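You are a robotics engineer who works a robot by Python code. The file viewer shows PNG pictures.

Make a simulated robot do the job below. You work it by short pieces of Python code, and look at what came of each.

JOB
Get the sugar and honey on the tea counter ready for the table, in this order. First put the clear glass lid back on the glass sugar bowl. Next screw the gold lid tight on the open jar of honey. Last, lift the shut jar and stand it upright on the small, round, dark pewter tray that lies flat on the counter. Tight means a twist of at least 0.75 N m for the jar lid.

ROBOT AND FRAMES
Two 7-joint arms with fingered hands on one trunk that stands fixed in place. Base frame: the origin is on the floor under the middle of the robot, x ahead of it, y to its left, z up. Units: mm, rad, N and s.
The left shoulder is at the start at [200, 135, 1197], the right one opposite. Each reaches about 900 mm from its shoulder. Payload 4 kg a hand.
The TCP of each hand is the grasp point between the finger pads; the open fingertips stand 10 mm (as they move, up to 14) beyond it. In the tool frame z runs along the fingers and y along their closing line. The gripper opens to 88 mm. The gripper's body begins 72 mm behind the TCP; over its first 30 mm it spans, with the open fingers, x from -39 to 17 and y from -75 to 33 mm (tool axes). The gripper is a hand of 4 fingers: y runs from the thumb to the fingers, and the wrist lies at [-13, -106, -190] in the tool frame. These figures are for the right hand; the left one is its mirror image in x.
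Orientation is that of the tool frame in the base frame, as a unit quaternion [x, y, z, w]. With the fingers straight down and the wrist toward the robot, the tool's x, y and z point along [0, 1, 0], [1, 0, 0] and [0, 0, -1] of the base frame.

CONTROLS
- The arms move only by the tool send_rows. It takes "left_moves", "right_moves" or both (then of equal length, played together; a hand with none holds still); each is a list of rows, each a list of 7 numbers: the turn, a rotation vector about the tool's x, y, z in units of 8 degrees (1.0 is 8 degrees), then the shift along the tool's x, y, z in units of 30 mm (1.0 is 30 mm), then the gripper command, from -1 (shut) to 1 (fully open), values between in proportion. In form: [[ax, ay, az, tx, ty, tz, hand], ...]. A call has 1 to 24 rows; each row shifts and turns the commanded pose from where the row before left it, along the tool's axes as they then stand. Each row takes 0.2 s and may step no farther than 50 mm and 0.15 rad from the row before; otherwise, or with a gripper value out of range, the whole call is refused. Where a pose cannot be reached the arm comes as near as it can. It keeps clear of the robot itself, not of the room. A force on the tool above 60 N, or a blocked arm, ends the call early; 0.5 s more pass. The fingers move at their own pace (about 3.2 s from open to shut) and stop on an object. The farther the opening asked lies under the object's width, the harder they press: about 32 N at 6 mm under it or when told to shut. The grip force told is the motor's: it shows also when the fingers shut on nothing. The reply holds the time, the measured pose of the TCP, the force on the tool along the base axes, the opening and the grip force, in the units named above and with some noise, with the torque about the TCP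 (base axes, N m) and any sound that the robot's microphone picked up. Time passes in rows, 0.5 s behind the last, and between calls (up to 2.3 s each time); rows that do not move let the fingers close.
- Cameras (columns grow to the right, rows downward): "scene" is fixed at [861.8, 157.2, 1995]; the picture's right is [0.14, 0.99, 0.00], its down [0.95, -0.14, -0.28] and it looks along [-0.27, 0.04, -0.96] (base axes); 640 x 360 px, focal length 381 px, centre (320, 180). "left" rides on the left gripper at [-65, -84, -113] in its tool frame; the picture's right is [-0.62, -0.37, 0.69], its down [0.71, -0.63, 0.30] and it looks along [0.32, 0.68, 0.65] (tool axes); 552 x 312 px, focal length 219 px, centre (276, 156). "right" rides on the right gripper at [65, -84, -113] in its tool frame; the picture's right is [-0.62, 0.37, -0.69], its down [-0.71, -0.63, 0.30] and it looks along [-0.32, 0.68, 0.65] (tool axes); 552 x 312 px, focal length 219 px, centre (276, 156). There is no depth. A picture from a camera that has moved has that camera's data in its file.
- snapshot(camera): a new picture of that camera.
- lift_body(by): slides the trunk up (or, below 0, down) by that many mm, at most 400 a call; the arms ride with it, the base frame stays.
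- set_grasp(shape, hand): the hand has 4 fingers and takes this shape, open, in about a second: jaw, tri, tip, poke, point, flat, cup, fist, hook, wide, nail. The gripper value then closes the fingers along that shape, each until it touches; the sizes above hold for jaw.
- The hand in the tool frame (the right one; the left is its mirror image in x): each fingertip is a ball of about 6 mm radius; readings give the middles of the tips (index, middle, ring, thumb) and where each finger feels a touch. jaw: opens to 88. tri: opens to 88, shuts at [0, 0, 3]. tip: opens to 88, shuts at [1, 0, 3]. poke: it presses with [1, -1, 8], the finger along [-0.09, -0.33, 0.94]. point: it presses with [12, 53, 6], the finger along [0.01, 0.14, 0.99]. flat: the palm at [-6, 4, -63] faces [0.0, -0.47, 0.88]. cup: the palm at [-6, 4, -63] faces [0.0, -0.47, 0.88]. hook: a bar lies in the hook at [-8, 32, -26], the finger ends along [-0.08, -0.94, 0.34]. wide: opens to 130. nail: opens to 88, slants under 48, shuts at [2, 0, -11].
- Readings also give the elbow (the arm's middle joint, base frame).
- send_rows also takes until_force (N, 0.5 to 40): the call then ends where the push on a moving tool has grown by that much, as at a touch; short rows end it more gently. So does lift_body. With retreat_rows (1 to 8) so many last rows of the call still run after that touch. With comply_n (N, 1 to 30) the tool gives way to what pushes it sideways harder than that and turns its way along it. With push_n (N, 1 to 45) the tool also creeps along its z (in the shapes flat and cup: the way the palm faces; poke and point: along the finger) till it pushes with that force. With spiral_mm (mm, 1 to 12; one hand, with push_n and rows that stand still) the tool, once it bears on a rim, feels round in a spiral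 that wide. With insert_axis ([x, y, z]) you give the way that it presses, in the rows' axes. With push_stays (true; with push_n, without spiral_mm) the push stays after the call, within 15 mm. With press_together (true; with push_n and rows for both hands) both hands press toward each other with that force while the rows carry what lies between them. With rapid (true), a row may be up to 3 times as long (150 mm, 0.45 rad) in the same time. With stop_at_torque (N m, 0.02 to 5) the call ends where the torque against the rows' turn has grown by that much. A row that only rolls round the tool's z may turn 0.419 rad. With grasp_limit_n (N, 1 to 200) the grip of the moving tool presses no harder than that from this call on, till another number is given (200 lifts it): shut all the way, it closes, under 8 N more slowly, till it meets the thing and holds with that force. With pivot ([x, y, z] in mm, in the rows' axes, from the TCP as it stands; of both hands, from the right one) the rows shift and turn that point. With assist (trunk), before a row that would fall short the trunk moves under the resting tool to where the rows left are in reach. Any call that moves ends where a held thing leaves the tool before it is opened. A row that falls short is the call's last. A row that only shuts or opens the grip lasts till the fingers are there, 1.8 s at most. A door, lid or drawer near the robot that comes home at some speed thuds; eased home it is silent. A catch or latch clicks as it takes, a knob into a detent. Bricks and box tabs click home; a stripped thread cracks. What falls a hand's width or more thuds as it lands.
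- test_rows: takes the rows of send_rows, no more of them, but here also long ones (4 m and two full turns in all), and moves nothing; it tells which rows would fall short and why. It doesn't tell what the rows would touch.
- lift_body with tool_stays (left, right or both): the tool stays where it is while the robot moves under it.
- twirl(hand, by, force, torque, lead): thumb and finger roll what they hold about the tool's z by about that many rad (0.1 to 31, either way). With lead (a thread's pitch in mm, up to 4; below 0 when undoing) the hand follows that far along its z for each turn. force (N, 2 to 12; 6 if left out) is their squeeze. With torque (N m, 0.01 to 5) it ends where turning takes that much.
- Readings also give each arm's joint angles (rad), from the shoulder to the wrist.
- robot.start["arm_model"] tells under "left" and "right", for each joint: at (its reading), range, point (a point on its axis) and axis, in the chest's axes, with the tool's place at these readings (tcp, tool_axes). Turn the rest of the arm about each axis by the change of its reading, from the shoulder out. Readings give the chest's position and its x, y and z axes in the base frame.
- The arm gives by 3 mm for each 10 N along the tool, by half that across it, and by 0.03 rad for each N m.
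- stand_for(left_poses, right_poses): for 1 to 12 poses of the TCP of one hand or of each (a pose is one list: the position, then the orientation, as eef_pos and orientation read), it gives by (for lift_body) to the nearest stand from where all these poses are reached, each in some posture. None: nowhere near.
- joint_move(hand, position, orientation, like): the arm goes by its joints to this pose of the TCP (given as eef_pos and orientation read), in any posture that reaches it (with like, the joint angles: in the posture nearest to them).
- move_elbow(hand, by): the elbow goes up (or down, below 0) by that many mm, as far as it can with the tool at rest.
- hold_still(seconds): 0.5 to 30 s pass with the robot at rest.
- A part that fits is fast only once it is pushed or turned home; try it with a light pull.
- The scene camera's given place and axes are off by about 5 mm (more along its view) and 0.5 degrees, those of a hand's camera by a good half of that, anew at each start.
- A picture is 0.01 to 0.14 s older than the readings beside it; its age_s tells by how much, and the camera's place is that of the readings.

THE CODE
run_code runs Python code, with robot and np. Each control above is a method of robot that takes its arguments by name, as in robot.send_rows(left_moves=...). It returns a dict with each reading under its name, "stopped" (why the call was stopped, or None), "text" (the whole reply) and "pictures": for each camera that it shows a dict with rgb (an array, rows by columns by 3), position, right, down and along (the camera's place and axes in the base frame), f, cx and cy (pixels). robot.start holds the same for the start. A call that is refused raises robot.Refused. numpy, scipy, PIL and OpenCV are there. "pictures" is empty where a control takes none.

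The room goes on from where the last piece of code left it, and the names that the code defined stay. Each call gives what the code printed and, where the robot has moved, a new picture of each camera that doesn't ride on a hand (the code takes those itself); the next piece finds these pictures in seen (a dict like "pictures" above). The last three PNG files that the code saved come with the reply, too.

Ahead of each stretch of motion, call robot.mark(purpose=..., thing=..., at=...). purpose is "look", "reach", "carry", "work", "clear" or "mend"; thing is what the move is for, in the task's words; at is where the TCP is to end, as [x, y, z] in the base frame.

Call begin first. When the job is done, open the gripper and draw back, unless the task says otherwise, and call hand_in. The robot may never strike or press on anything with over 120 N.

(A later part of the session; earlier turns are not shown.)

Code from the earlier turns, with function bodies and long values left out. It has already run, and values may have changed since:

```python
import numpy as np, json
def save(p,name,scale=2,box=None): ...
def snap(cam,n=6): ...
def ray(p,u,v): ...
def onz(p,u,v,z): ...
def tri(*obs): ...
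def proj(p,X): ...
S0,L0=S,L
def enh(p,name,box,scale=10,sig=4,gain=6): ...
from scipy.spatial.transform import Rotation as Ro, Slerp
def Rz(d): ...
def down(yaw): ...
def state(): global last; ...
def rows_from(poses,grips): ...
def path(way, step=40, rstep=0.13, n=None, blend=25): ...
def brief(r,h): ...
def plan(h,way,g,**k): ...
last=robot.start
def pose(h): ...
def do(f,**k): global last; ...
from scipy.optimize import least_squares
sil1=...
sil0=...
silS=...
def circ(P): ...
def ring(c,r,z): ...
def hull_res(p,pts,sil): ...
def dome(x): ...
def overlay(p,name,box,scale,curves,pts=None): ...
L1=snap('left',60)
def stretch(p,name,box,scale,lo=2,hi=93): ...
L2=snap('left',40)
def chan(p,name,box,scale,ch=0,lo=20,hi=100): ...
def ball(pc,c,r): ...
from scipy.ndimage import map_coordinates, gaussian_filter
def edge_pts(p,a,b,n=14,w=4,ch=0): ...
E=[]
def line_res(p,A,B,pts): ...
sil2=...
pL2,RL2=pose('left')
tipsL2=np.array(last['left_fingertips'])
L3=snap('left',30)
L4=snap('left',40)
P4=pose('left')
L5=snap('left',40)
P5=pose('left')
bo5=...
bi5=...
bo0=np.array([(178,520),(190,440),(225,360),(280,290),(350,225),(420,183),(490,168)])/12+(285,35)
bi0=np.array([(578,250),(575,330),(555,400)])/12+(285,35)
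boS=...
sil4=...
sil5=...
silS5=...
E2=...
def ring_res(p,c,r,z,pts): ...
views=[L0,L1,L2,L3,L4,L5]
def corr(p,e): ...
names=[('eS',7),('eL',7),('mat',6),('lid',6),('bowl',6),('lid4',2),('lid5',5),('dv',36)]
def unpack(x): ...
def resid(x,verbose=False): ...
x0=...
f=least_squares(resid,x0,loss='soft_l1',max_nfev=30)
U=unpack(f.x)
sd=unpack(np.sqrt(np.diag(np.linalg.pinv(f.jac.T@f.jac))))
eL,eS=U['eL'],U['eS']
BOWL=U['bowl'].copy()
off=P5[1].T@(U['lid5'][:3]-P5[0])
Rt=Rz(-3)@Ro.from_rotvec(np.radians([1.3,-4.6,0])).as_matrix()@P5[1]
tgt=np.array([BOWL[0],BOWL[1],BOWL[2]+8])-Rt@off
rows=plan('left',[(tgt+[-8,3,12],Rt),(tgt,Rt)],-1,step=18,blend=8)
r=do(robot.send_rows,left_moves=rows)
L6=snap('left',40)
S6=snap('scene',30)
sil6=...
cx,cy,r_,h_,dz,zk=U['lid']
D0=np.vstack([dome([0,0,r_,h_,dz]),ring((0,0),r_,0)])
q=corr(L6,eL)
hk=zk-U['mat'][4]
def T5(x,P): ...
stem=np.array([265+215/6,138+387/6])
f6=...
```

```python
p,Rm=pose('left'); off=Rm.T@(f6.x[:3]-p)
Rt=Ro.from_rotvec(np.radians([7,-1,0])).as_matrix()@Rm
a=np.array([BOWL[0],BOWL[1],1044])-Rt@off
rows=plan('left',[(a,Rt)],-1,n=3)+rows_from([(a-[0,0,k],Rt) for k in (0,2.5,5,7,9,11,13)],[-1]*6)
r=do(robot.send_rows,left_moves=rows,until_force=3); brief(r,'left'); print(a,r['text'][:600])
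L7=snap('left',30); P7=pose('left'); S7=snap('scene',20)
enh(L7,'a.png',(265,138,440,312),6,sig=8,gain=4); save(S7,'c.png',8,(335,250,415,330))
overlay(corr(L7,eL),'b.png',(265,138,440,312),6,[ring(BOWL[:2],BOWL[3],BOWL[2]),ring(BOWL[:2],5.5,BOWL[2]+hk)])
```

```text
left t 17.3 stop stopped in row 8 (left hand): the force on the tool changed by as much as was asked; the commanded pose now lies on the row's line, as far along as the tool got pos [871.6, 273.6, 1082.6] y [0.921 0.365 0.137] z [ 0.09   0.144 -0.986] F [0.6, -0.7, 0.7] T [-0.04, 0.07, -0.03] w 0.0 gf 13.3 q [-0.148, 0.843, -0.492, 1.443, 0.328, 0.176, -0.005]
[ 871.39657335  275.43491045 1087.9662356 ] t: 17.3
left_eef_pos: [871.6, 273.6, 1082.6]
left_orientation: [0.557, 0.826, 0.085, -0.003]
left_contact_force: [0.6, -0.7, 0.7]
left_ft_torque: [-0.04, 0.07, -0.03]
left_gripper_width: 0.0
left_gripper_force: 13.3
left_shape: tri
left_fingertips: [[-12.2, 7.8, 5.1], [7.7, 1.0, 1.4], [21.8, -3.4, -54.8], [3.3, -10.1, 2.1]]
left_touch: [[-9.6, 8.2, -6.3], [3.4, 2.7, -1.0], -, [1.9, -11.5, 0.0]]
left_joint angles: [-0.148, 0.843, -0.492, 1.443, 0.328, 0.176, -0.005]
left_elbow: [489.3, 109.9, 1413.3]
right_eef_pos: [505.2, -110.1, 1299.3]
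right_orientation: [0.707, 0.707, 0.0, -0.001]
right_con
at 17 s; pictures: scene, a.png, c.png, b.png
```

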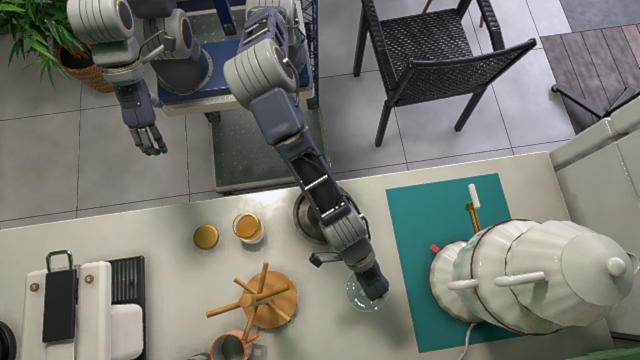

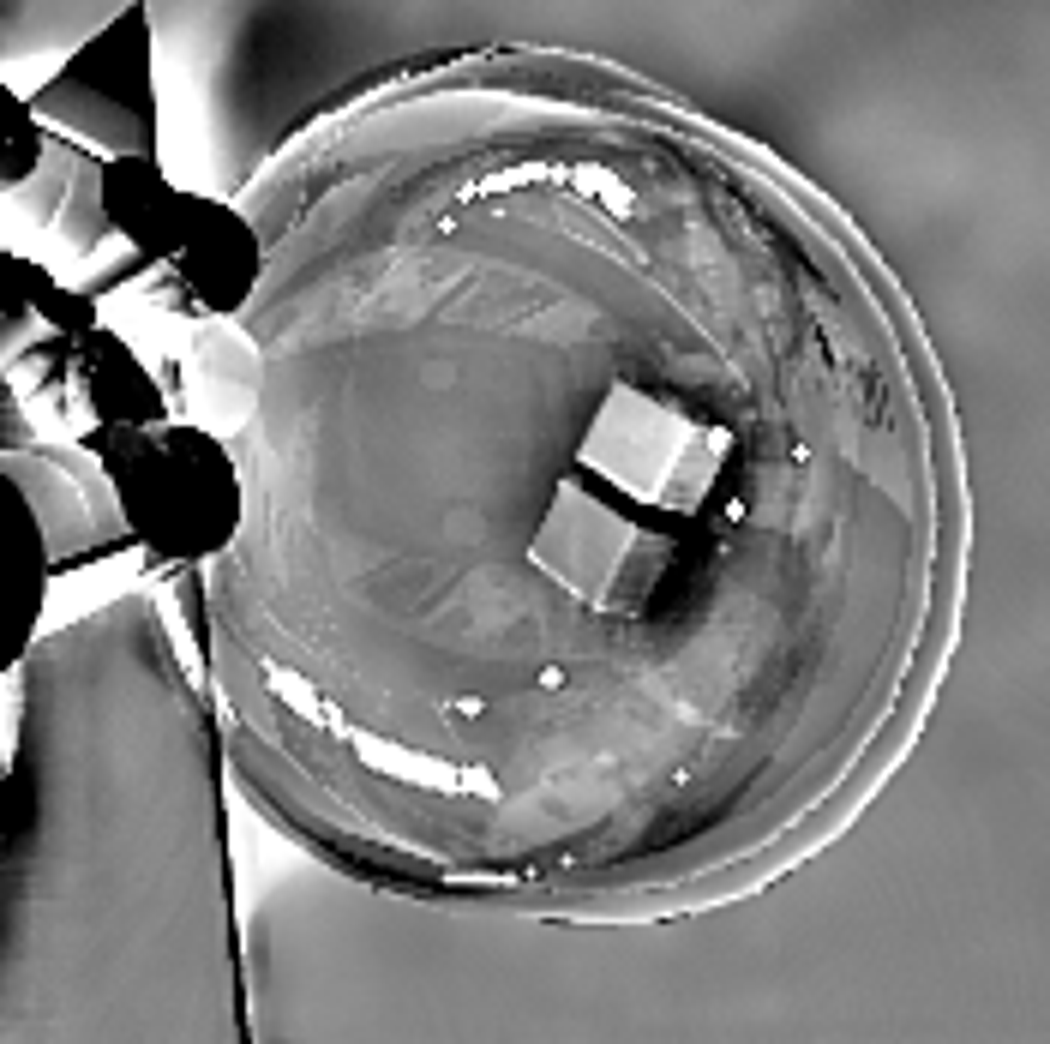

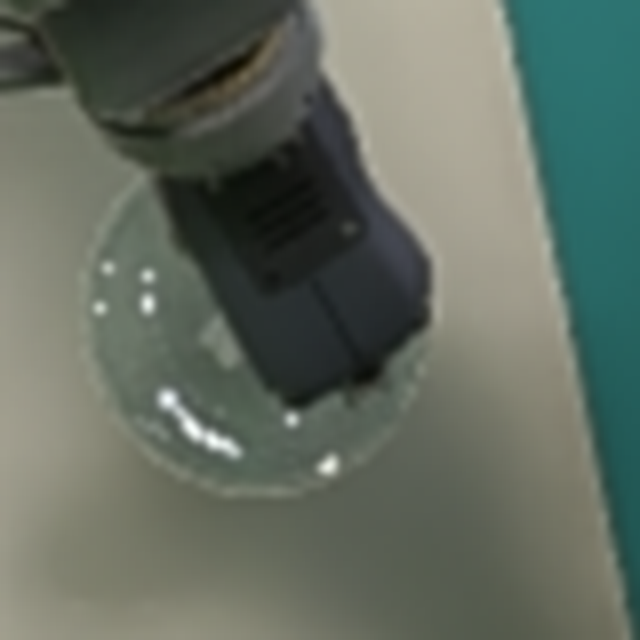

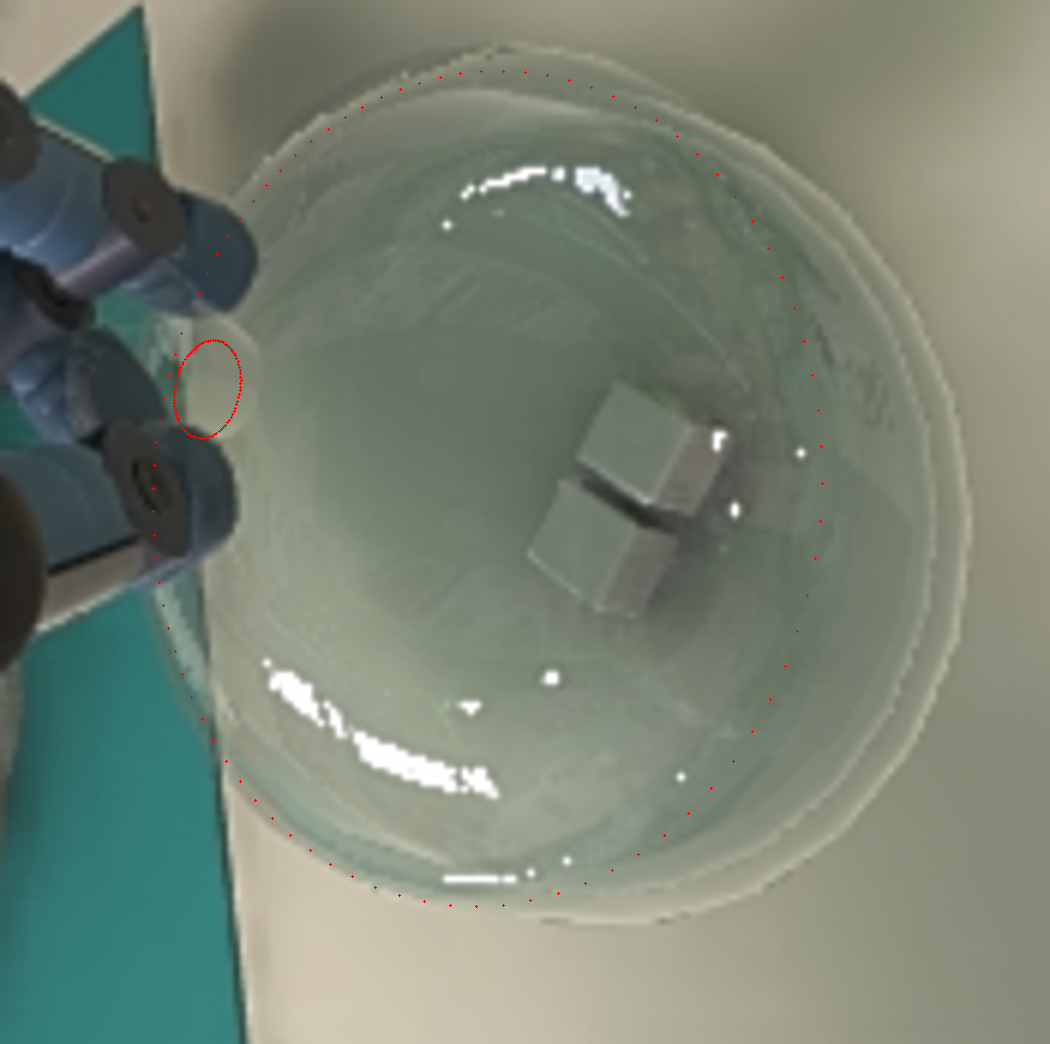

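```python
sil7=np.array([(232,195),(290,128),(360,82),(440,52),(510,42),(580,52),(650,85),(145,600),(180,700),(225,780),(290,840),(370,890),(450,912)])/6+(265,138)
q=corr(L7,eL); stem=np.array([265+222/6,138+378/6])
f7=least_squares(lambda x:np.r_[hull_res(q,T5(x,D0),sil7)/.6,(proj(q,T5(x,[0,0,hk]))-stem)/2,x[3:]/8],[871,273,1040,0,0]); print(f7.x.round(1),f7.fun.round(1),np.sqrt(np.diag(np.linalg.inv(f7.jac.T@f7.jac))).round(1))
# cube corners: has the bowl moved?
c5=np.array([(570,478),(512,562),(592,597),(448,668),(500,592)])/8+(300,62)
c6=np.array([(605,402),(562,470),(640,518),(510,567),(552,497)])/6+(265,138)
c7=np.array([(620,382),(577,457),(650,505),(528,556),(565,482)])/6+(265,138)
for a_,b_,c_ in zip(c5,c6,c7):
    X,e=tri((corr(L5,eL),*a_),(corr(L6,eL),*b_)); print(X,e,onz(q,*c_,X[2]).round(1))
stretch(L7,'a.png',(265,138,440,312),6,15,90); enh(S7,'c.png',(335,250,415,330),10,sig=8,gain=3)
```

```text
[ 871.7  271.1 1036.7   -1.4    1.1] [-0.5  0.3 -0.3 -0.2  0.6  0.5 -0.7  0.4 -0.2  0.6 -0.8 -0.2  0.4 -0.1 -0.1 -0.2  0.1] [0.3 0.5 0.4 1.2 0.8]
[888.3 267.  990. ] [np.float64(1.0), np.float64(1.0)] [888.2 268.8 990. ]
[881.  278.3 987.7] [np.float64(0.6), np.float64(0.6)] [880.6 280.4 987.7]
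[872.  270.1 984.3] [np.float64(0.0), np.float64(0.0)] [871.6 272.9 984.3]
[868.3 290.4 989.6] [np.float64(0.3), np.float64(0.3)] [868.2 291.7 989.6]
[877.4 281.2 987.6] [np.float64(0.5), np.float64(0.5)] [877.7 283.5 987.6]
at 17 s; pictures: a.png, c.png
```

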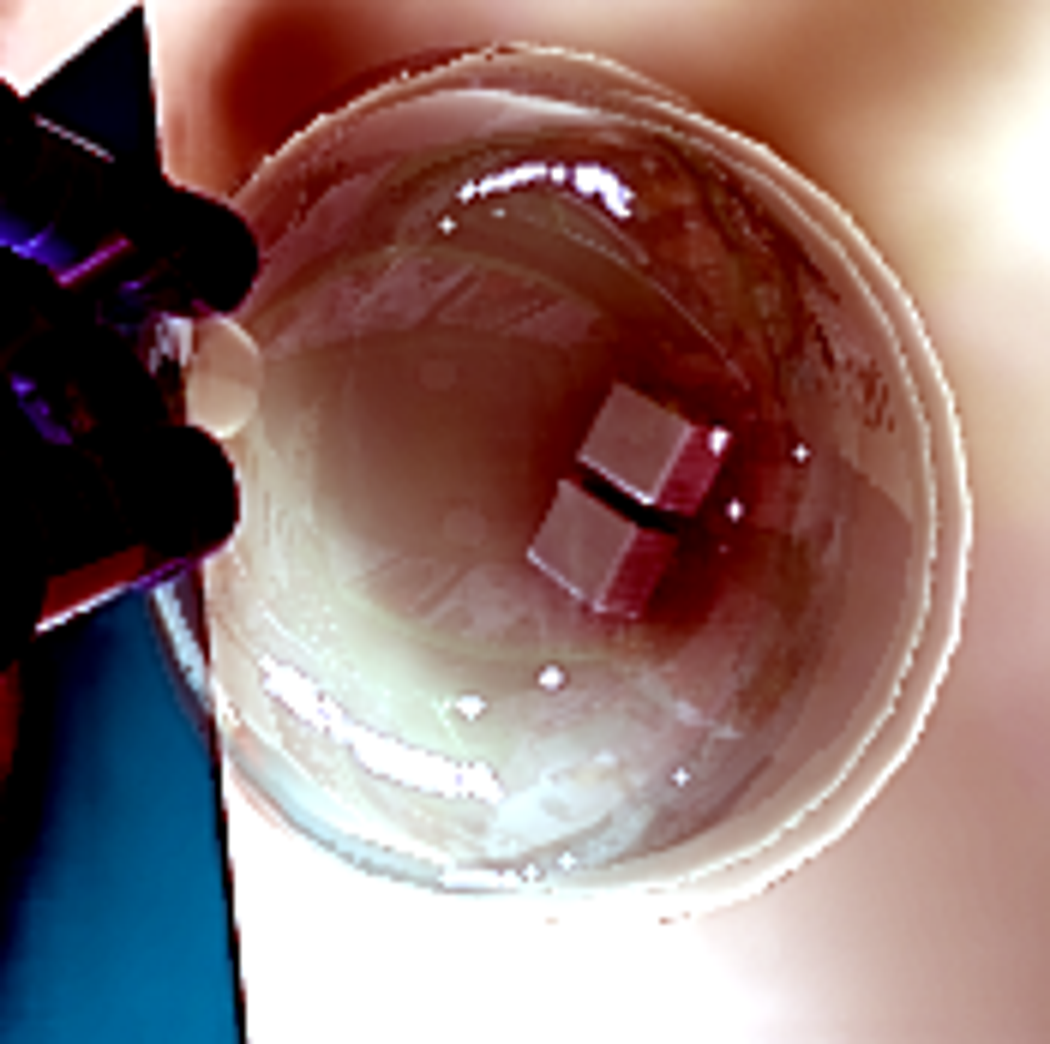

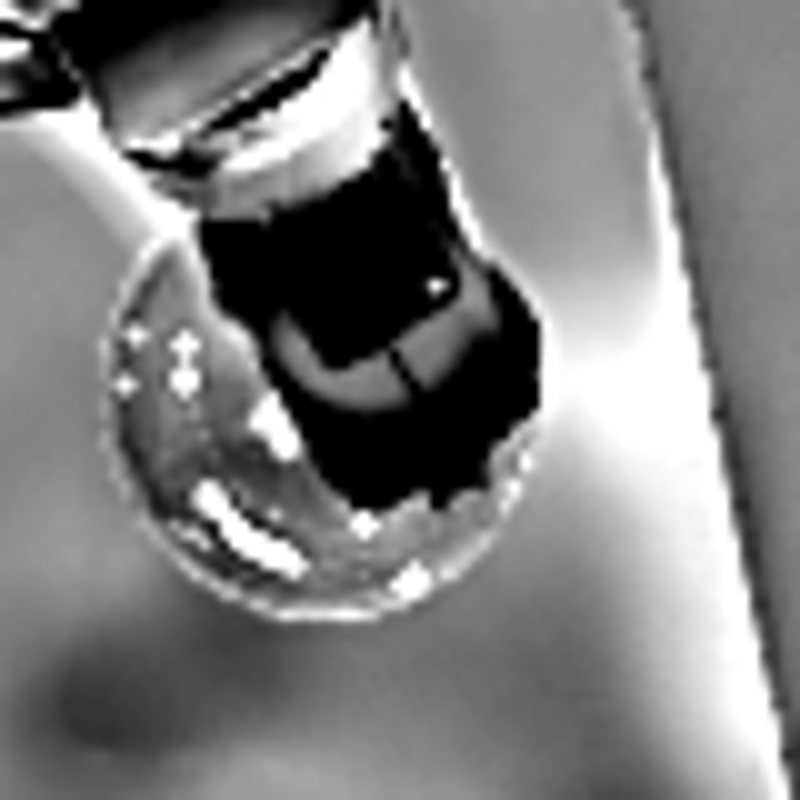

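```python
p,Rm=pose('left')
robot.mark(purpose='work',thing='clear glass lid',at=[float(v) for v in (p-[0,0,4]).round()])
rows=rows_from([(p-[0,0,k],Rm) for k in np.arange(0,12.1,1.5)],[-1]*8)
r=do(robot.send_rows,left_moves=rows,until_force=11); brief(r,'left'); print(r['text'][:420]); print([k for k in r if 'sound' in k or 'hear' in k])
L8=snap('left',30); P8=pose('left')
enh(L8,'a.png',(265,138,440,312),6,sig=8,gain=4)
overlay(corr(L8,eL),'b.png',(265,138,440,312),6,[ring(BOWL[:2],BOWL[3],BOWL[2]),ring(BOWL[:2],5.5,BOWL[2]+hk)])
```

```text
left t 19.2 stop stopped in row 7 (left hand): the force on the tool changed by as much as was asked; the commanded pose now lies on the row's line, as far along as the tool got pos [873.0, 274.4, 1082.8] y [0.921 0.363 0.144] z [ 0.097  0.144 -0.985] F [-0.8, -0.3, 0.6] T [0.0, 0.06, -0.01] w 0.7 gf 14.2 q [-0.147, 0.846, -0.492, 1.442, 0.328, 0.169, -0.003]
t: 19.2
left_eef_pos: [873.0, 274.4, 1082.8]
left_orientation: [0.558, 0.826, 0.087, 0.0]
left_contact_force: [-0.8, -0.3, 0.6]
left_ft_torque: [0.0, 0.06, -0.01]
left_gripper_width: 0.7
left_gripper_force: 14.2
left_shape: tri
left_fingertips: [[-9.5, 6.9, 5.4], [9.2, -0.3, 1.2], [21.8, -3.4, -54.8], [7.1, -9.0, 0.7]]
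left_touch: [[-8.3, 7.0, -5.2], -, -, [5.2, -11.6, -2.2]]
left_joint angles: [-0.147, 0.846, -0.492
[]
at 19 s; pictures: scene, a.png, b.png
```

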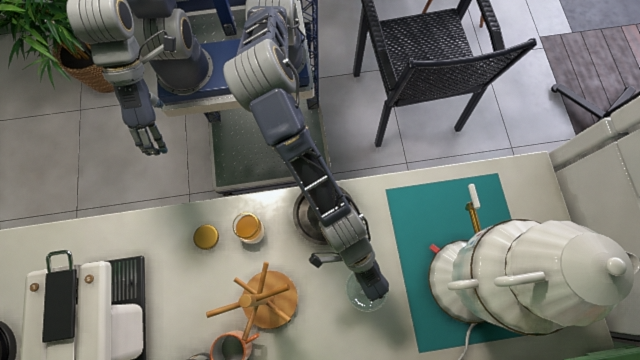

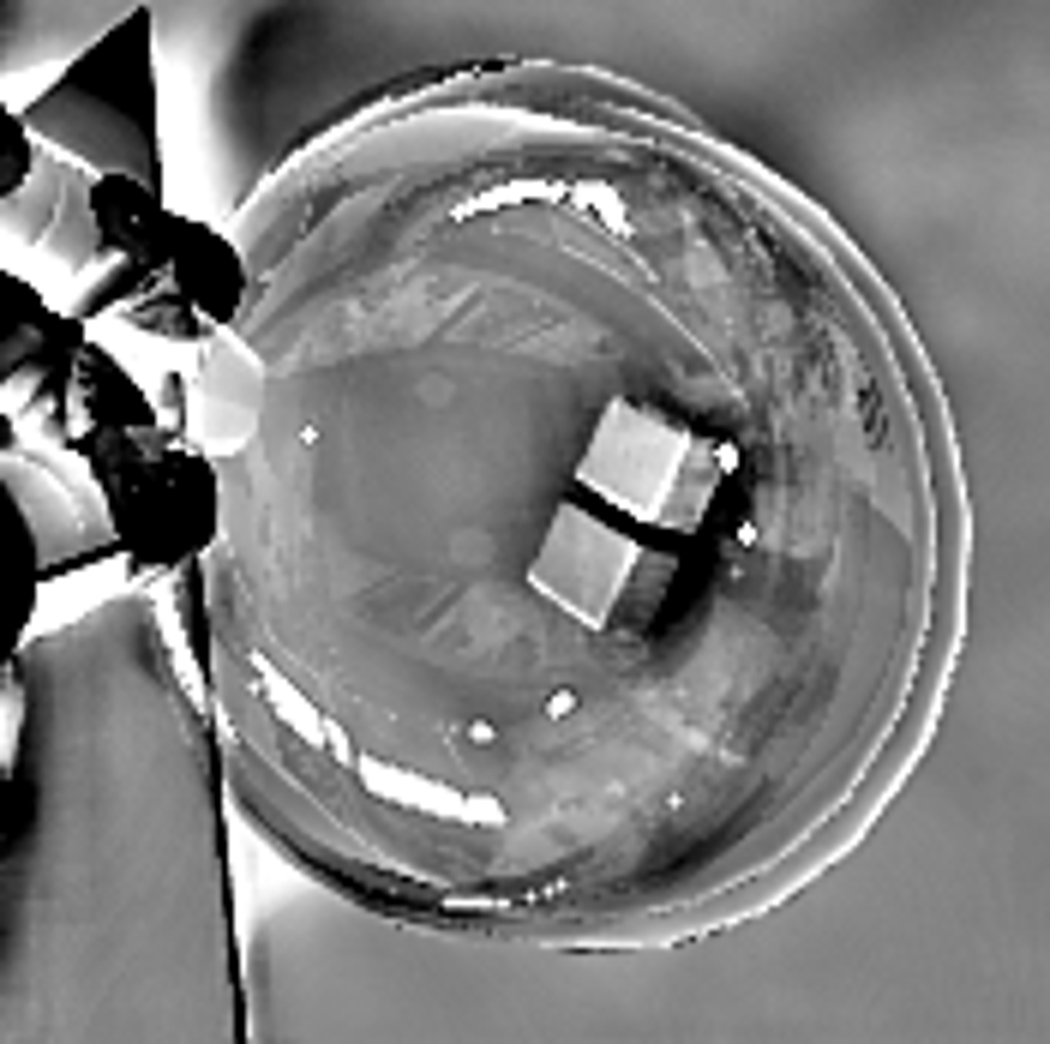

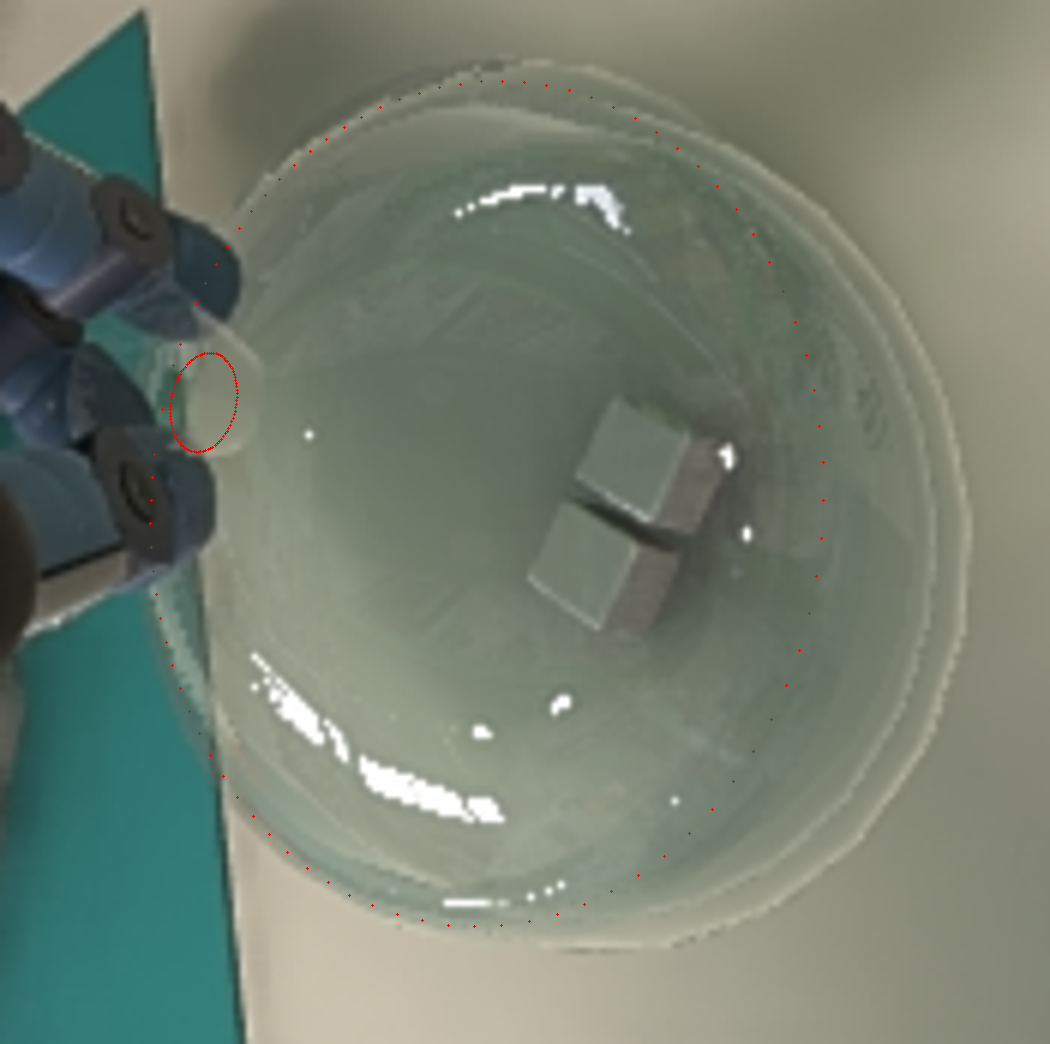

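```python
R0=snap('right',40); S8=snap('scene',40)
save(R0,'a.png',9,(130,75,240,190)); save(S8,'b.png',12,(185,200,275,260)); save(L0,'c.png',8,(360,35,490,145))
```

```text
at 19 s; pictures: a.png, b.png, c.png
```

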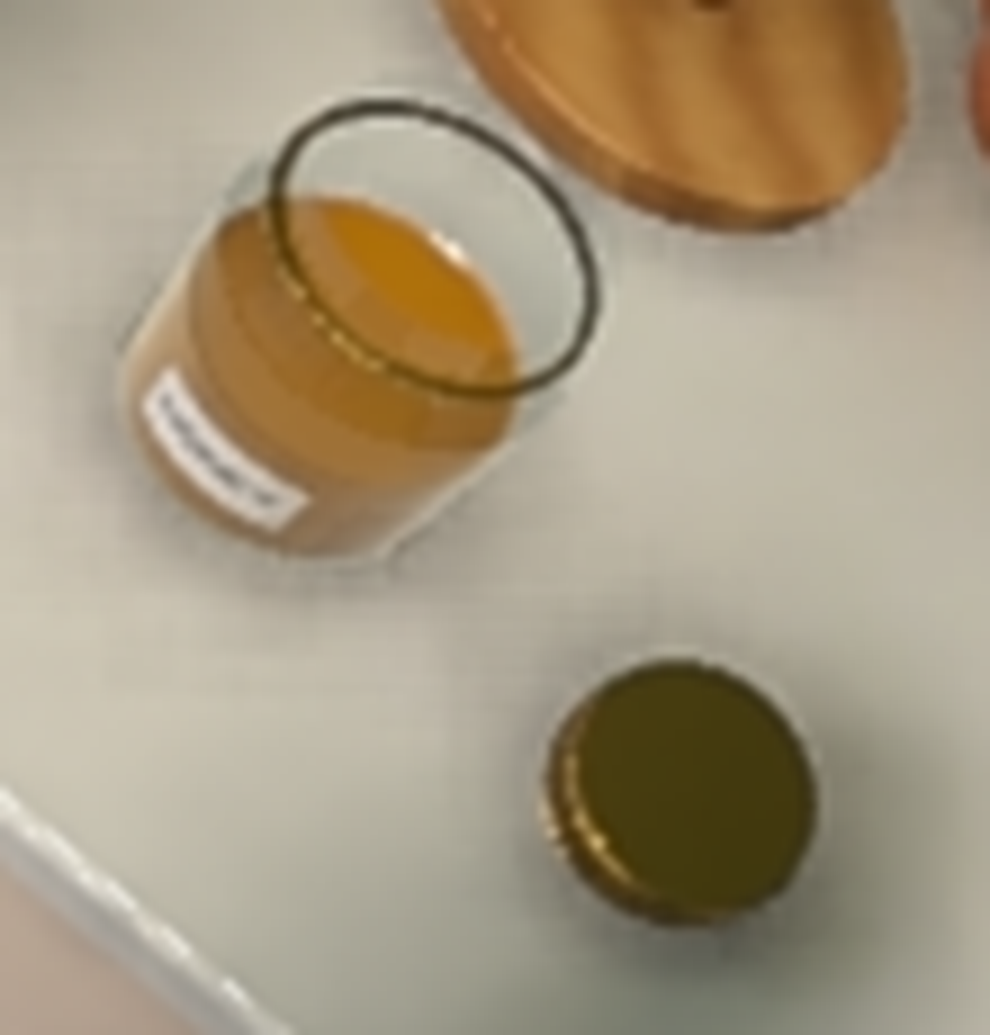

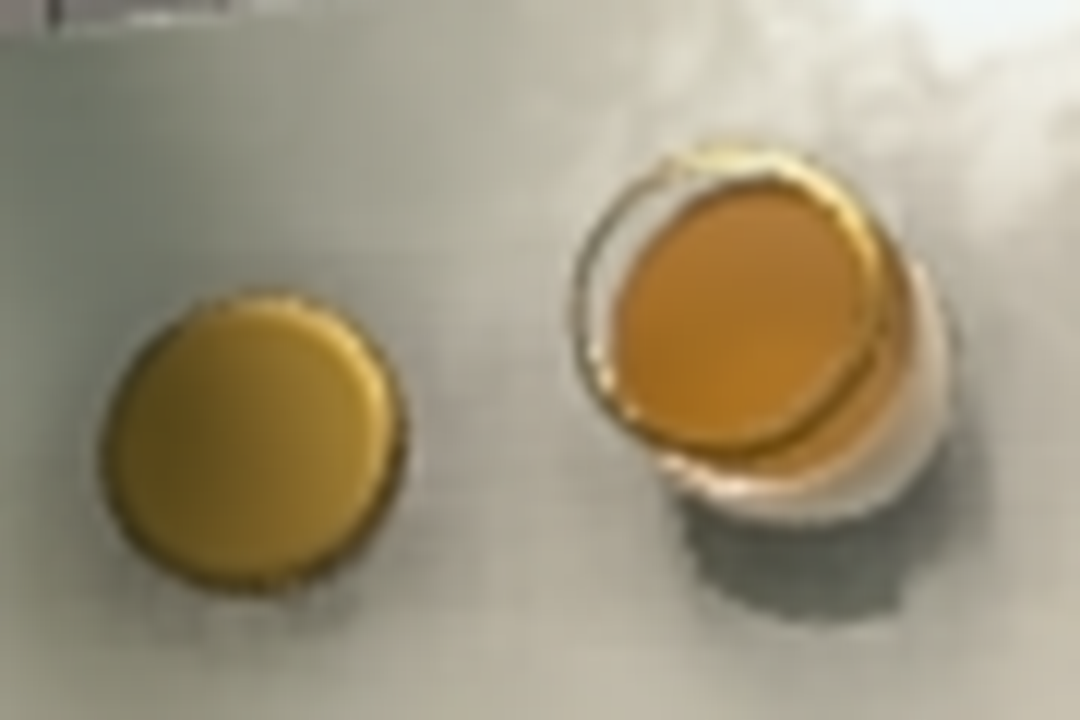

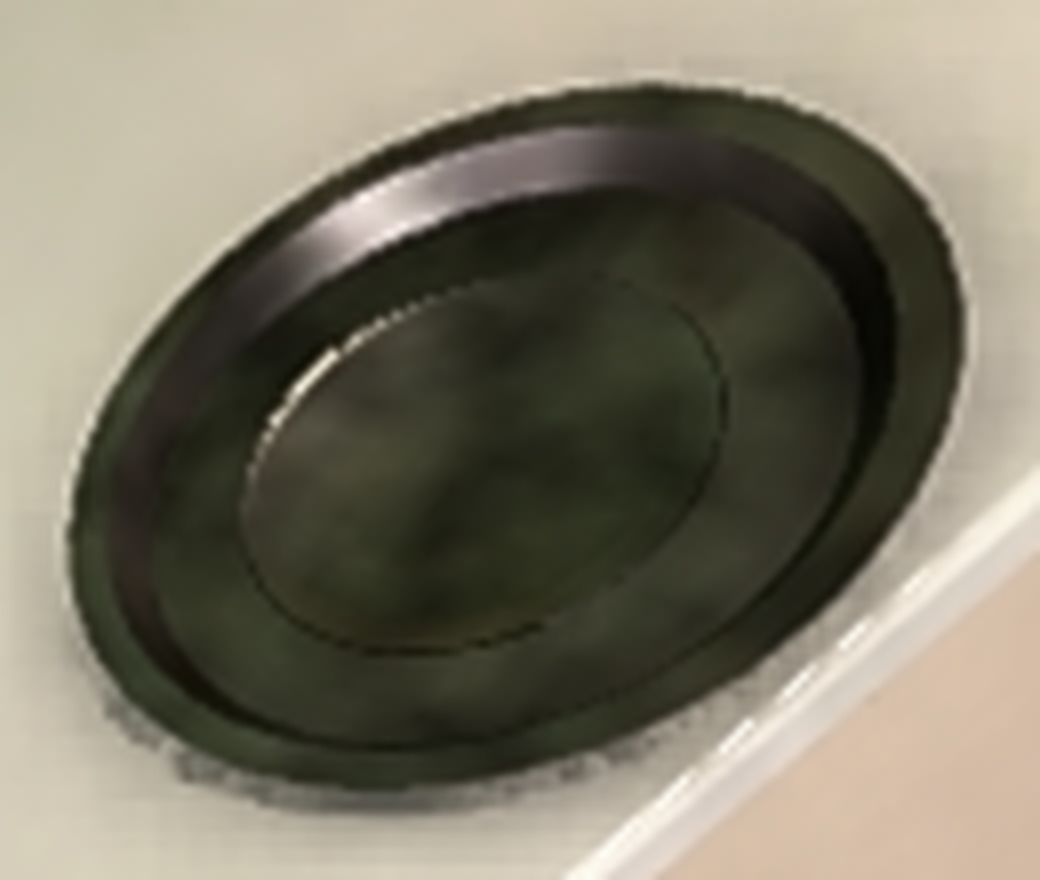

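```python
def ring_pts(p,c,r,z,mode='edge',w=4,n=40,ch=None,mask=None):
    a=np.linspace(0,2*np.pi,n,endpoint=False); img=np.asarray(p['rgb'],float); img=img.mean(-1) if ch is None else img[...,ch]
    F=lambda a:proj(p,np.c_[c[0]+r*np.cos(a),c[1]+r*np.sin(a),np.full(len(a),z)])
    P=F(a);T=F(a+.01)-P;T/=np.linalg.norm(T,axis=1)[:,None];N=np.c_[-T[:,1],T[:,0]];s=np.arange(-w,w+.01,.1);out=[]
    for c_,nn in zip(P,N):
        if not(w<c_[0]<img.shape[1]-w and w<c_[1]<img.shape[0]-w) or (mask and not mask(c_)): continue
        pr=gaussian_filter(map_coordinates(img,[c_[1]+s*nn[1]-.5,c_[0]+s*nn[0]-.5],order=3,mode='nearest'),4)
        k=np.argmax(np.abs(np.gradient(pr))) if mode=='edge' else np.argmin(pr)
        out.append(c_+s[k]*nn)
    return np.array(out)
jR=np.array([(274,205),(290,150),(335,115),(390,105),(460,125),(530,170),(578,230),(593,295),(575,355),(530,385),(470,392),(410,375),(340,335),(295,275)])/9+(130,75)
jS=np.array([(580,310),(595,245),(640,185),(735,155),(810,175),(858,230),(878,300),(862,370),(810,425),(725,450),(650,432),(600,380)])/12+(185,200)
gR=np.array([(546,785),(560,730),(605,682),(675,660),(745,678),(795,730),(817,800),(803,865),(755,912),(685,926),(615,905),(565,850)])/9+(130,75)
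gS=np.array([(100,455),(120,380),(180,320),(265,292),(345,312),(395,370),(410,430),(392,510),(335,570),(250,597),(170,575),(118,520)])/12+(185,200)
bodyR=np.array([(125,365),(165,290),(220,205),(135,450),(200,520),(300,565),(385,550),(470,490),(550,420)])/9+(130,75)
bodyS=np.array([(935,290),(955,365),(935,450),(880,505),(800,527),(720,505)])/12+(185,200)
Sc=corr(S0,eS)
tS=ring_pts(Sc,(660,199),85,988,w=3); tL=ring_pts(corr(L0,eL),(660,199),85,988,w=5); tR=ring_pts(R0,(660,199),85,988,w=7)
def cyl(c,r,z0,z1): return np.vstack([ring(c,r,z0),ring(c,r,z1)])
def res2(x,v=False):
    eR=x[:6]; q=corr(R0,eR); s=corr(S0,eS+np.r_[x[6:12],0]); j=x[12:16]; g=x[16:20]; t=x[20:24]; rb=x[24]; zc=x[25]
    out=[ring_res(q,j[:2],j[3],j[2],jR)/.5,ring_res(s,j[:2],j[3],j[2],jS)/.5,hull_res(q,cyl(g[:2],g[3],zc,g[2]),gR)/.5,hull_res(s,cyl(g[:2],g[3],zc,g[2]),gS)/.5,
     ring_res(q,t[:2],t[3],t[2],tR)/.7,ring_res(s,t[:2],t[3],t[2],tS)/.7,ring_res(corr(L0,eL),t[:2],t[3],t[2],tL)/.7,
     hull_res(q,cyl(j[:2],rb,zc+2,j[2]-18),bodyR),hull_res(s,cyl(j[:2],rb,zc+2,j[2]-18),bodyS),eR/[2.7,2.7,6,.27,.27,.27],x[6:12]/[1.5,1.5,3,.1,.1,.15],np.array([zc-977])/2]
    if v: print([round(float(np.median(np.abs(o))),1) for o in out])
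    return np.concatenate(out)
f2=least_squares(res2,np.r_[np.zeros(12),682,2,1067,31,683,-118,990,34,660,199,988,85,38,977],loss='soft_l1'); res2(f2.x,True)
x=f2.x; eR=x[:6]; JAR=x[12:16]; GOLD=x[16:20]; TRAY=x[20:24]; sd=np.sqrt(np.diag(np.linalg.inv(f2.jac.T@f2.jac)))
print('eR',eR.round(2),'jar',JAR.round(1),'gold',GOLD.round(1),'tray',TRAY.round(1),x[24:].round(1)); print(sd.round(1))
AM=robot.start['arm_model']
def fk(h,q,chest=None):
    m=AM[h]; chest=np.array(last['chest position']) if chest is None else chest
    Rr=np.eye(3); t=np.zeros(3); pts=[]
    for i in range(7):
        a=np.array(m['axis'][i]);a/=np.linalg.norm(a); P=np.array(m['point'][i]); pts.append(Rr@P+t+chest)
        Ri=Ro.from_rotvec(a*(q[i]-m['at'][i])).as_matrix(); t=t+Rr@(P-Ri@P); Rr=Rr@Ri
    return Rr@np.array(m['tcp'])+t+chest,Rr@np.array(m['tool_axes']).T,np.array(pts)
def ik(h,p,Rm,q0,chest=None):
    rg=np.array(AM[h]['range'])
    def rs(q):
        a,b,_=fk(h,q,chest); return np.r_[a-p,200*Ro.from_matrix(b.T@Rm).as_rotvec(),2*(q-q0)]
    f=least_squares(rs,np.clip(q0,rg[:,0]+1e-3,rg[:,1]-1e-3),bounds=rg.T); return f.x,np.linalg.norm(f.fun[:6])
print(fk('left',last['left_joint angles'])[0],fk('left',last['left_joint angles'])[2].round())
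```

```text
[0.2, 0.3, 0.2, 0.2, 1.2, 0.4, 0.3, 0.5, 0.3, 0.6, 0.6, 1.7]
eR [-4.11  1.24  4.16 -0.26 -0.13  0.16] jar [ 680.7    1.9 1065.6   30.5] gold [ 680.7 -117.4  989.7   32.7] tray [664.2 200.9 991.6  85.2] [ 34.7 980.4]
[2.5 2.2 3.  0.3 0.3 0.3 1.3 1.7 3.3 0.1 0.1 0.2 1.7 1.5 2.4 0.3 1.9 2.1 3.7 0.5 1.4 0.7 2.3 0.5 0.7 3.4]
[ 872.05436794  274.03948288 1084.49233226] [[ 201.  134. 1046.]
 [ 201.  134. 1196.]
 [ 281.  122. 1268.]
 [ 491.  109. 1411.]
 [ 591.  140. 1381.]
 [ 751.  220. 1257.]
 [ 795.  243. 1208.]]
at 19 s; pictures: none, as the robot has not moved
```

```python
def side(az,pitch):
    a,b=np.radians([az,pitch]); z=np.array([np.cos(a)*np.cos(b),np.sin(a)*np.cos(b),-np.sin(b)]); y=np.array([-np.sin(a),np.cos(a),0]); return np.c_[np.cross(y,z),y,z]
J=np.array([680.7,1.9,0]); G=np.array([680.7,-117.4,0]); Z=np.array([0,0,1.])
for az,pt in ((-60,12),(-75,15),(-90,20)):
    Rl=side(az,pt); g=J+1026*Z+4*Rl[:,2]
    p,Rm=pose('left')
    lp=[(p,Rm),(p+[-10,0,45],Rm),(g-90*Rl[:,2]+25*Z,Rl),(g,Rl)]
    rp=[pose('right'),pose('right'),(G+1040*Z,down(70)),(G+988*Z,down(70))]
    for ps,z in ((130,1095),(130,1065),(90,1065),(50,1065),(20,1065),(0,1065),(-15,1065),(-30,1065),(-45,1065),(-60,1065),(-80,1065)):
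        rp.append((J+z*Z,down(ps))); lp.append((g,Rl))
    n=len(lp)-1
    print(az,pt,robot.test_rows(left_moves=rows_from(lp,[1]*n),right_moves=rows_from(rp,[1]*n))['text'])
    q=np.array(last['left_joint angles'])
    for a,b in path(lp[:4])[1:]: q,e=ik('left',a,b,q)
    print(q.round(2),round(e,1),fk('left',q)[2][3:].round().tolist())
q=np.array(last['right_joint angles'])
for i in range(len(rp)-1):
    for a,b in path(rp[i:i+2])[1:]: q,e=ik('right',a,b,q)
    print(i+1,q.round(2),round(e,1),fk('right',q)[2][3:].round().tolist())
```

```text
-60 12 every row is in reach
left fingertips at the last pose, as now bent (base frame): [[691.0, -4.0, 1032.0], [681.0, -1.0, 1016.0], [650.0, 47.0, 1015.0], [672.0, -7.0, 1018.0]]
right fingertips at the last pose, as now bent (base frame): [[692.0, -46.0, 1063.0], [679.0, -50.0, 1062.0], [665.0, -52.0, 1065.0], [670.0, 50.0, 1064.0]]
[ 0.87  1.5   1.    2.36 -0.4  -1.13  0.29] 0.0 [[457.0, 390.0, 1203.0], [493.0, 304.0, 1146.0], [497.0, 109.0, 1052.0], [561.0, 82.0, 1041.0]]
-75 15 every row is in reach
left fingertips at the last pose, as now bent (base frame): [[689.0, -8.0, 1032.0], [680.0, -1.0, 1016.0], [662.0, 53.0, 1018.0], [670.0, -4.0, 1017.0]]
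right fingertips at the last pose, as now bent (base frame): [[692.0, -46.0, 1063.0], [679.0, -50.0, 1062.0], [665.0, -52.0, 1065.0], [670.0, 50.0, 1064.0]]
[ 1.1   1.74  1.22  2.27 -0.21 -0.57 -0.2 ] 0.0 [[391.0, 434.0, 1124.0], [458.0, 353.0, 1095.0], [531.0, 151.0, 1062.0], [586.0, 110.0, 1047.0]]
-90 20 every row is in reach
left fingertips at the last pose, as now bent (base frame): [[686.0, -10.0, 1031.0], [679.0, 0.0, 1015.0], [676.0, 56.0, 1023.0], [669.0, -1.0, 1017.0]]
right fingertips at the last pose, as now bent (base frame): [[692.0, -46.0, 1063.0], [679.0, -50.0, 1062.0], [665.0, -52.0, 1065.0], [670.0, 50.0, 1064.0]]
[ 1.1   1.68  1.28  2.13  0.26 -0.19 -0.69] 0.0 [[393.0, 437.0, 1146.0], [472.0, 368.0, 1118.0], [575.0, 181.0, 1078.0], [617.0, 128.0, 1059.0]]
1 [ 0.11 -0.44  0.11  2.28  0.07  0.66 -0.03] 0.0 [[82.0, -118.0, 1538.0], [190.0, -119.0, 1547.0], [400.0, -123.0, 1489.0], [442.0, -123.0, 1433.0]]
2 [ 0.01  0.65 -0.23  1.87  1.11  0.9  -2.25] 0.0 [[446.0, -147.0, 1462.0], [534.0, -173.0, 1403.0], [656.0, -221.0, 1230.0], [671.0, -182.0, 1174.0]]
3 [ 0.04  0.76 -0.19  1.87  1.2   0.83 -2.38] 0.0 [[473.0, -155.0, 1434.0], [554.0, -178.0, 1364.0], [656.0, -221.0, 1178.0], [671.0, -182.0, 1122.0]]
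4 [-0.19  0.77 -0.13  1.4   0.61  1.43 -2.41] 0.0 [[472.0, -87.0, 1431.0], [578.0, -79.0, 1405.0], [758.0, -71.0, 1285.0], [731.0, -39.0, 1229.0]]
5 [-0.19  0.81 -0.12  1.42  0.62  1.38 -2.45] 0.0 [[482.0, -86.0, 1419.0], [585.0, -78.0, 1386.0], [758.0, -71.0, 1255.0], [731.0, -39.0, 1199.0]]
6 [-0.19  0.66 -0.18  1.74  0.96  0.99 -2.17] 0.0 [[446.0, -95.0, 1460.0], [543.0, -95.0, 1412.0], [693.0, -104.0, 1255.0], [693.0, -62.0, 1199.0]]
7 [-0.26  0.52 -0.19  2.01  1.39  0.52 -1.97] 0.0 [[405.0, -88.0, 1492.0], [494.0, -84.0, 1431.0], [622.0, -87.0, 1255.0], [649.0, -55.0, 1199.0]]
8 [-0.46  0.47 -0.28  2.12  1.98  0.2  -2.02] 0.0 [[380.0, -59.0, 1502.0], [466.0, -49.0, 1436.0], [585.0, -46.0, 1255.0], [625.0, -32.0, 1199.0]]
9 [-0.78  0.52 -0.55  2.12  2.32  0.06 -1.94] 0.0 [[360.0, -6.0, 1494.0], [448.0, 2.0, 1431.0], [575.0, -11.0, 1255.0], [617.0, -11.0, 1199.0]]
10 [-0.92  0.56 -0.66  2.08  2.46 -0.09 -1.79] 0.0 [[351.0, 23.0, 1485.0], [441.0, 33.0, 1425.0], [575.0, 17.0, 1255.0], [616.0, 6.0, 1199.0]]
11 [-0.98  0.61 -0.69  2.02  2.58 -0.29 -1.65] 0.0 [[348.0, 42.0, 1475.0], [440.0, 56.0, 1418.0], [583.0, 44.0, 1255.0], [619.0, 23.0, 1199.0]]
12 [-1.    0.66 -0.7   1.93  2.7  -0.49 -1.52] 0.0 [[352.0, 57.0, 1463.0], [446.0, 74.0, 1411.0], [597.0, 68.0, 1255.0], [627.0, 38.0, 1199.0]]
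13 [-1.    0.72 -0.7   1.82  2.82 -0.7  -1.4 ] 0.0 [[361.0, 69.0, 1449.0], [457.0, 89.0, 1402.0], [617.0, 87.0, 1255.0], [638.0, 51.0, 1199.0]]
14 [-0.89  0.76 -0.59  1.67  2.86 -0.98 -1.16] 0.0 [[387.0, 63.0, 1435.0], [484.0, 90.0, 1394.0], [650.0, 104.0, 1255.0], [657.0, 63.0, 1199.0]]
at 19 s; pictures: scene
```

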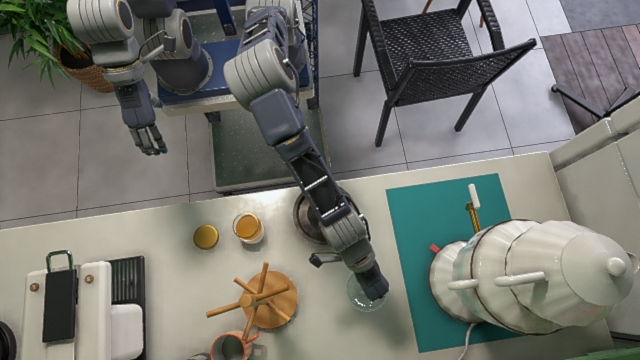

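```python
p,Rm=pose('left')
robot.mark(purpose='clear',thing='clear glass lid',at=[float(v) for v in (p+[-3,-3,45]).round()])
rows=[[0,0,0,0,0,0,0.05]]
r=do(robot.send_rows,left_moves=rows); brief(r,'left'); print(r['text'][:450])
L9=snap('left',30)
overlay(corr(L9,eL),'b.png',(245,128,440,312),5,[ring(BOWL[:2],BOWL[3],BOWL[2]),ring(BOWL[:2],5.5,BOWL[2]+hk)]); enh(L9,'a.png',(265,138,440,312),6,sig=8,gain=4)
```

```text
left t 20.9 stop None pos [873.0, 274.4, 1082.5] y [0.921 0.363 0.144] z [ 0.097  0.144 -0.985] F [-0.2, -0.6, -0.4] T [-0.01, 0.02, -0.01] w 47.0 gf 0.1 q [-0.147, 0.846, -0.49, 1.443, 0.328, 0.166, -0.003]
t: 20.9
left_eef_pos: [873.0, 274.4, 1082.5]
left_orientation: [0.558, 0.826, 0.087, 0.0]
left_contact_force: [-0.2, -0.6, -0.4]
left_mean force: [0.27, 0.09, 0.28]
left_ft_torque: [-0.01, 0.02, -0.01]
left_gripper_width: 47.0
left_gripper_force: 0.1
left_shape: tri
left_fingertips: [[-7.9, 29.2, 2.8], [7.6, 29.0, 2.7], [21.6, -5.3, -46.3], [0.1, -30.6, 2.1]]
left_joint angles: [-0.147, 0.846, -0.49, 1.443, 0.328, 0.166, -0.003]
left_elbow: [487.
at 21 s; pictures: scene, b.png, a.png
```

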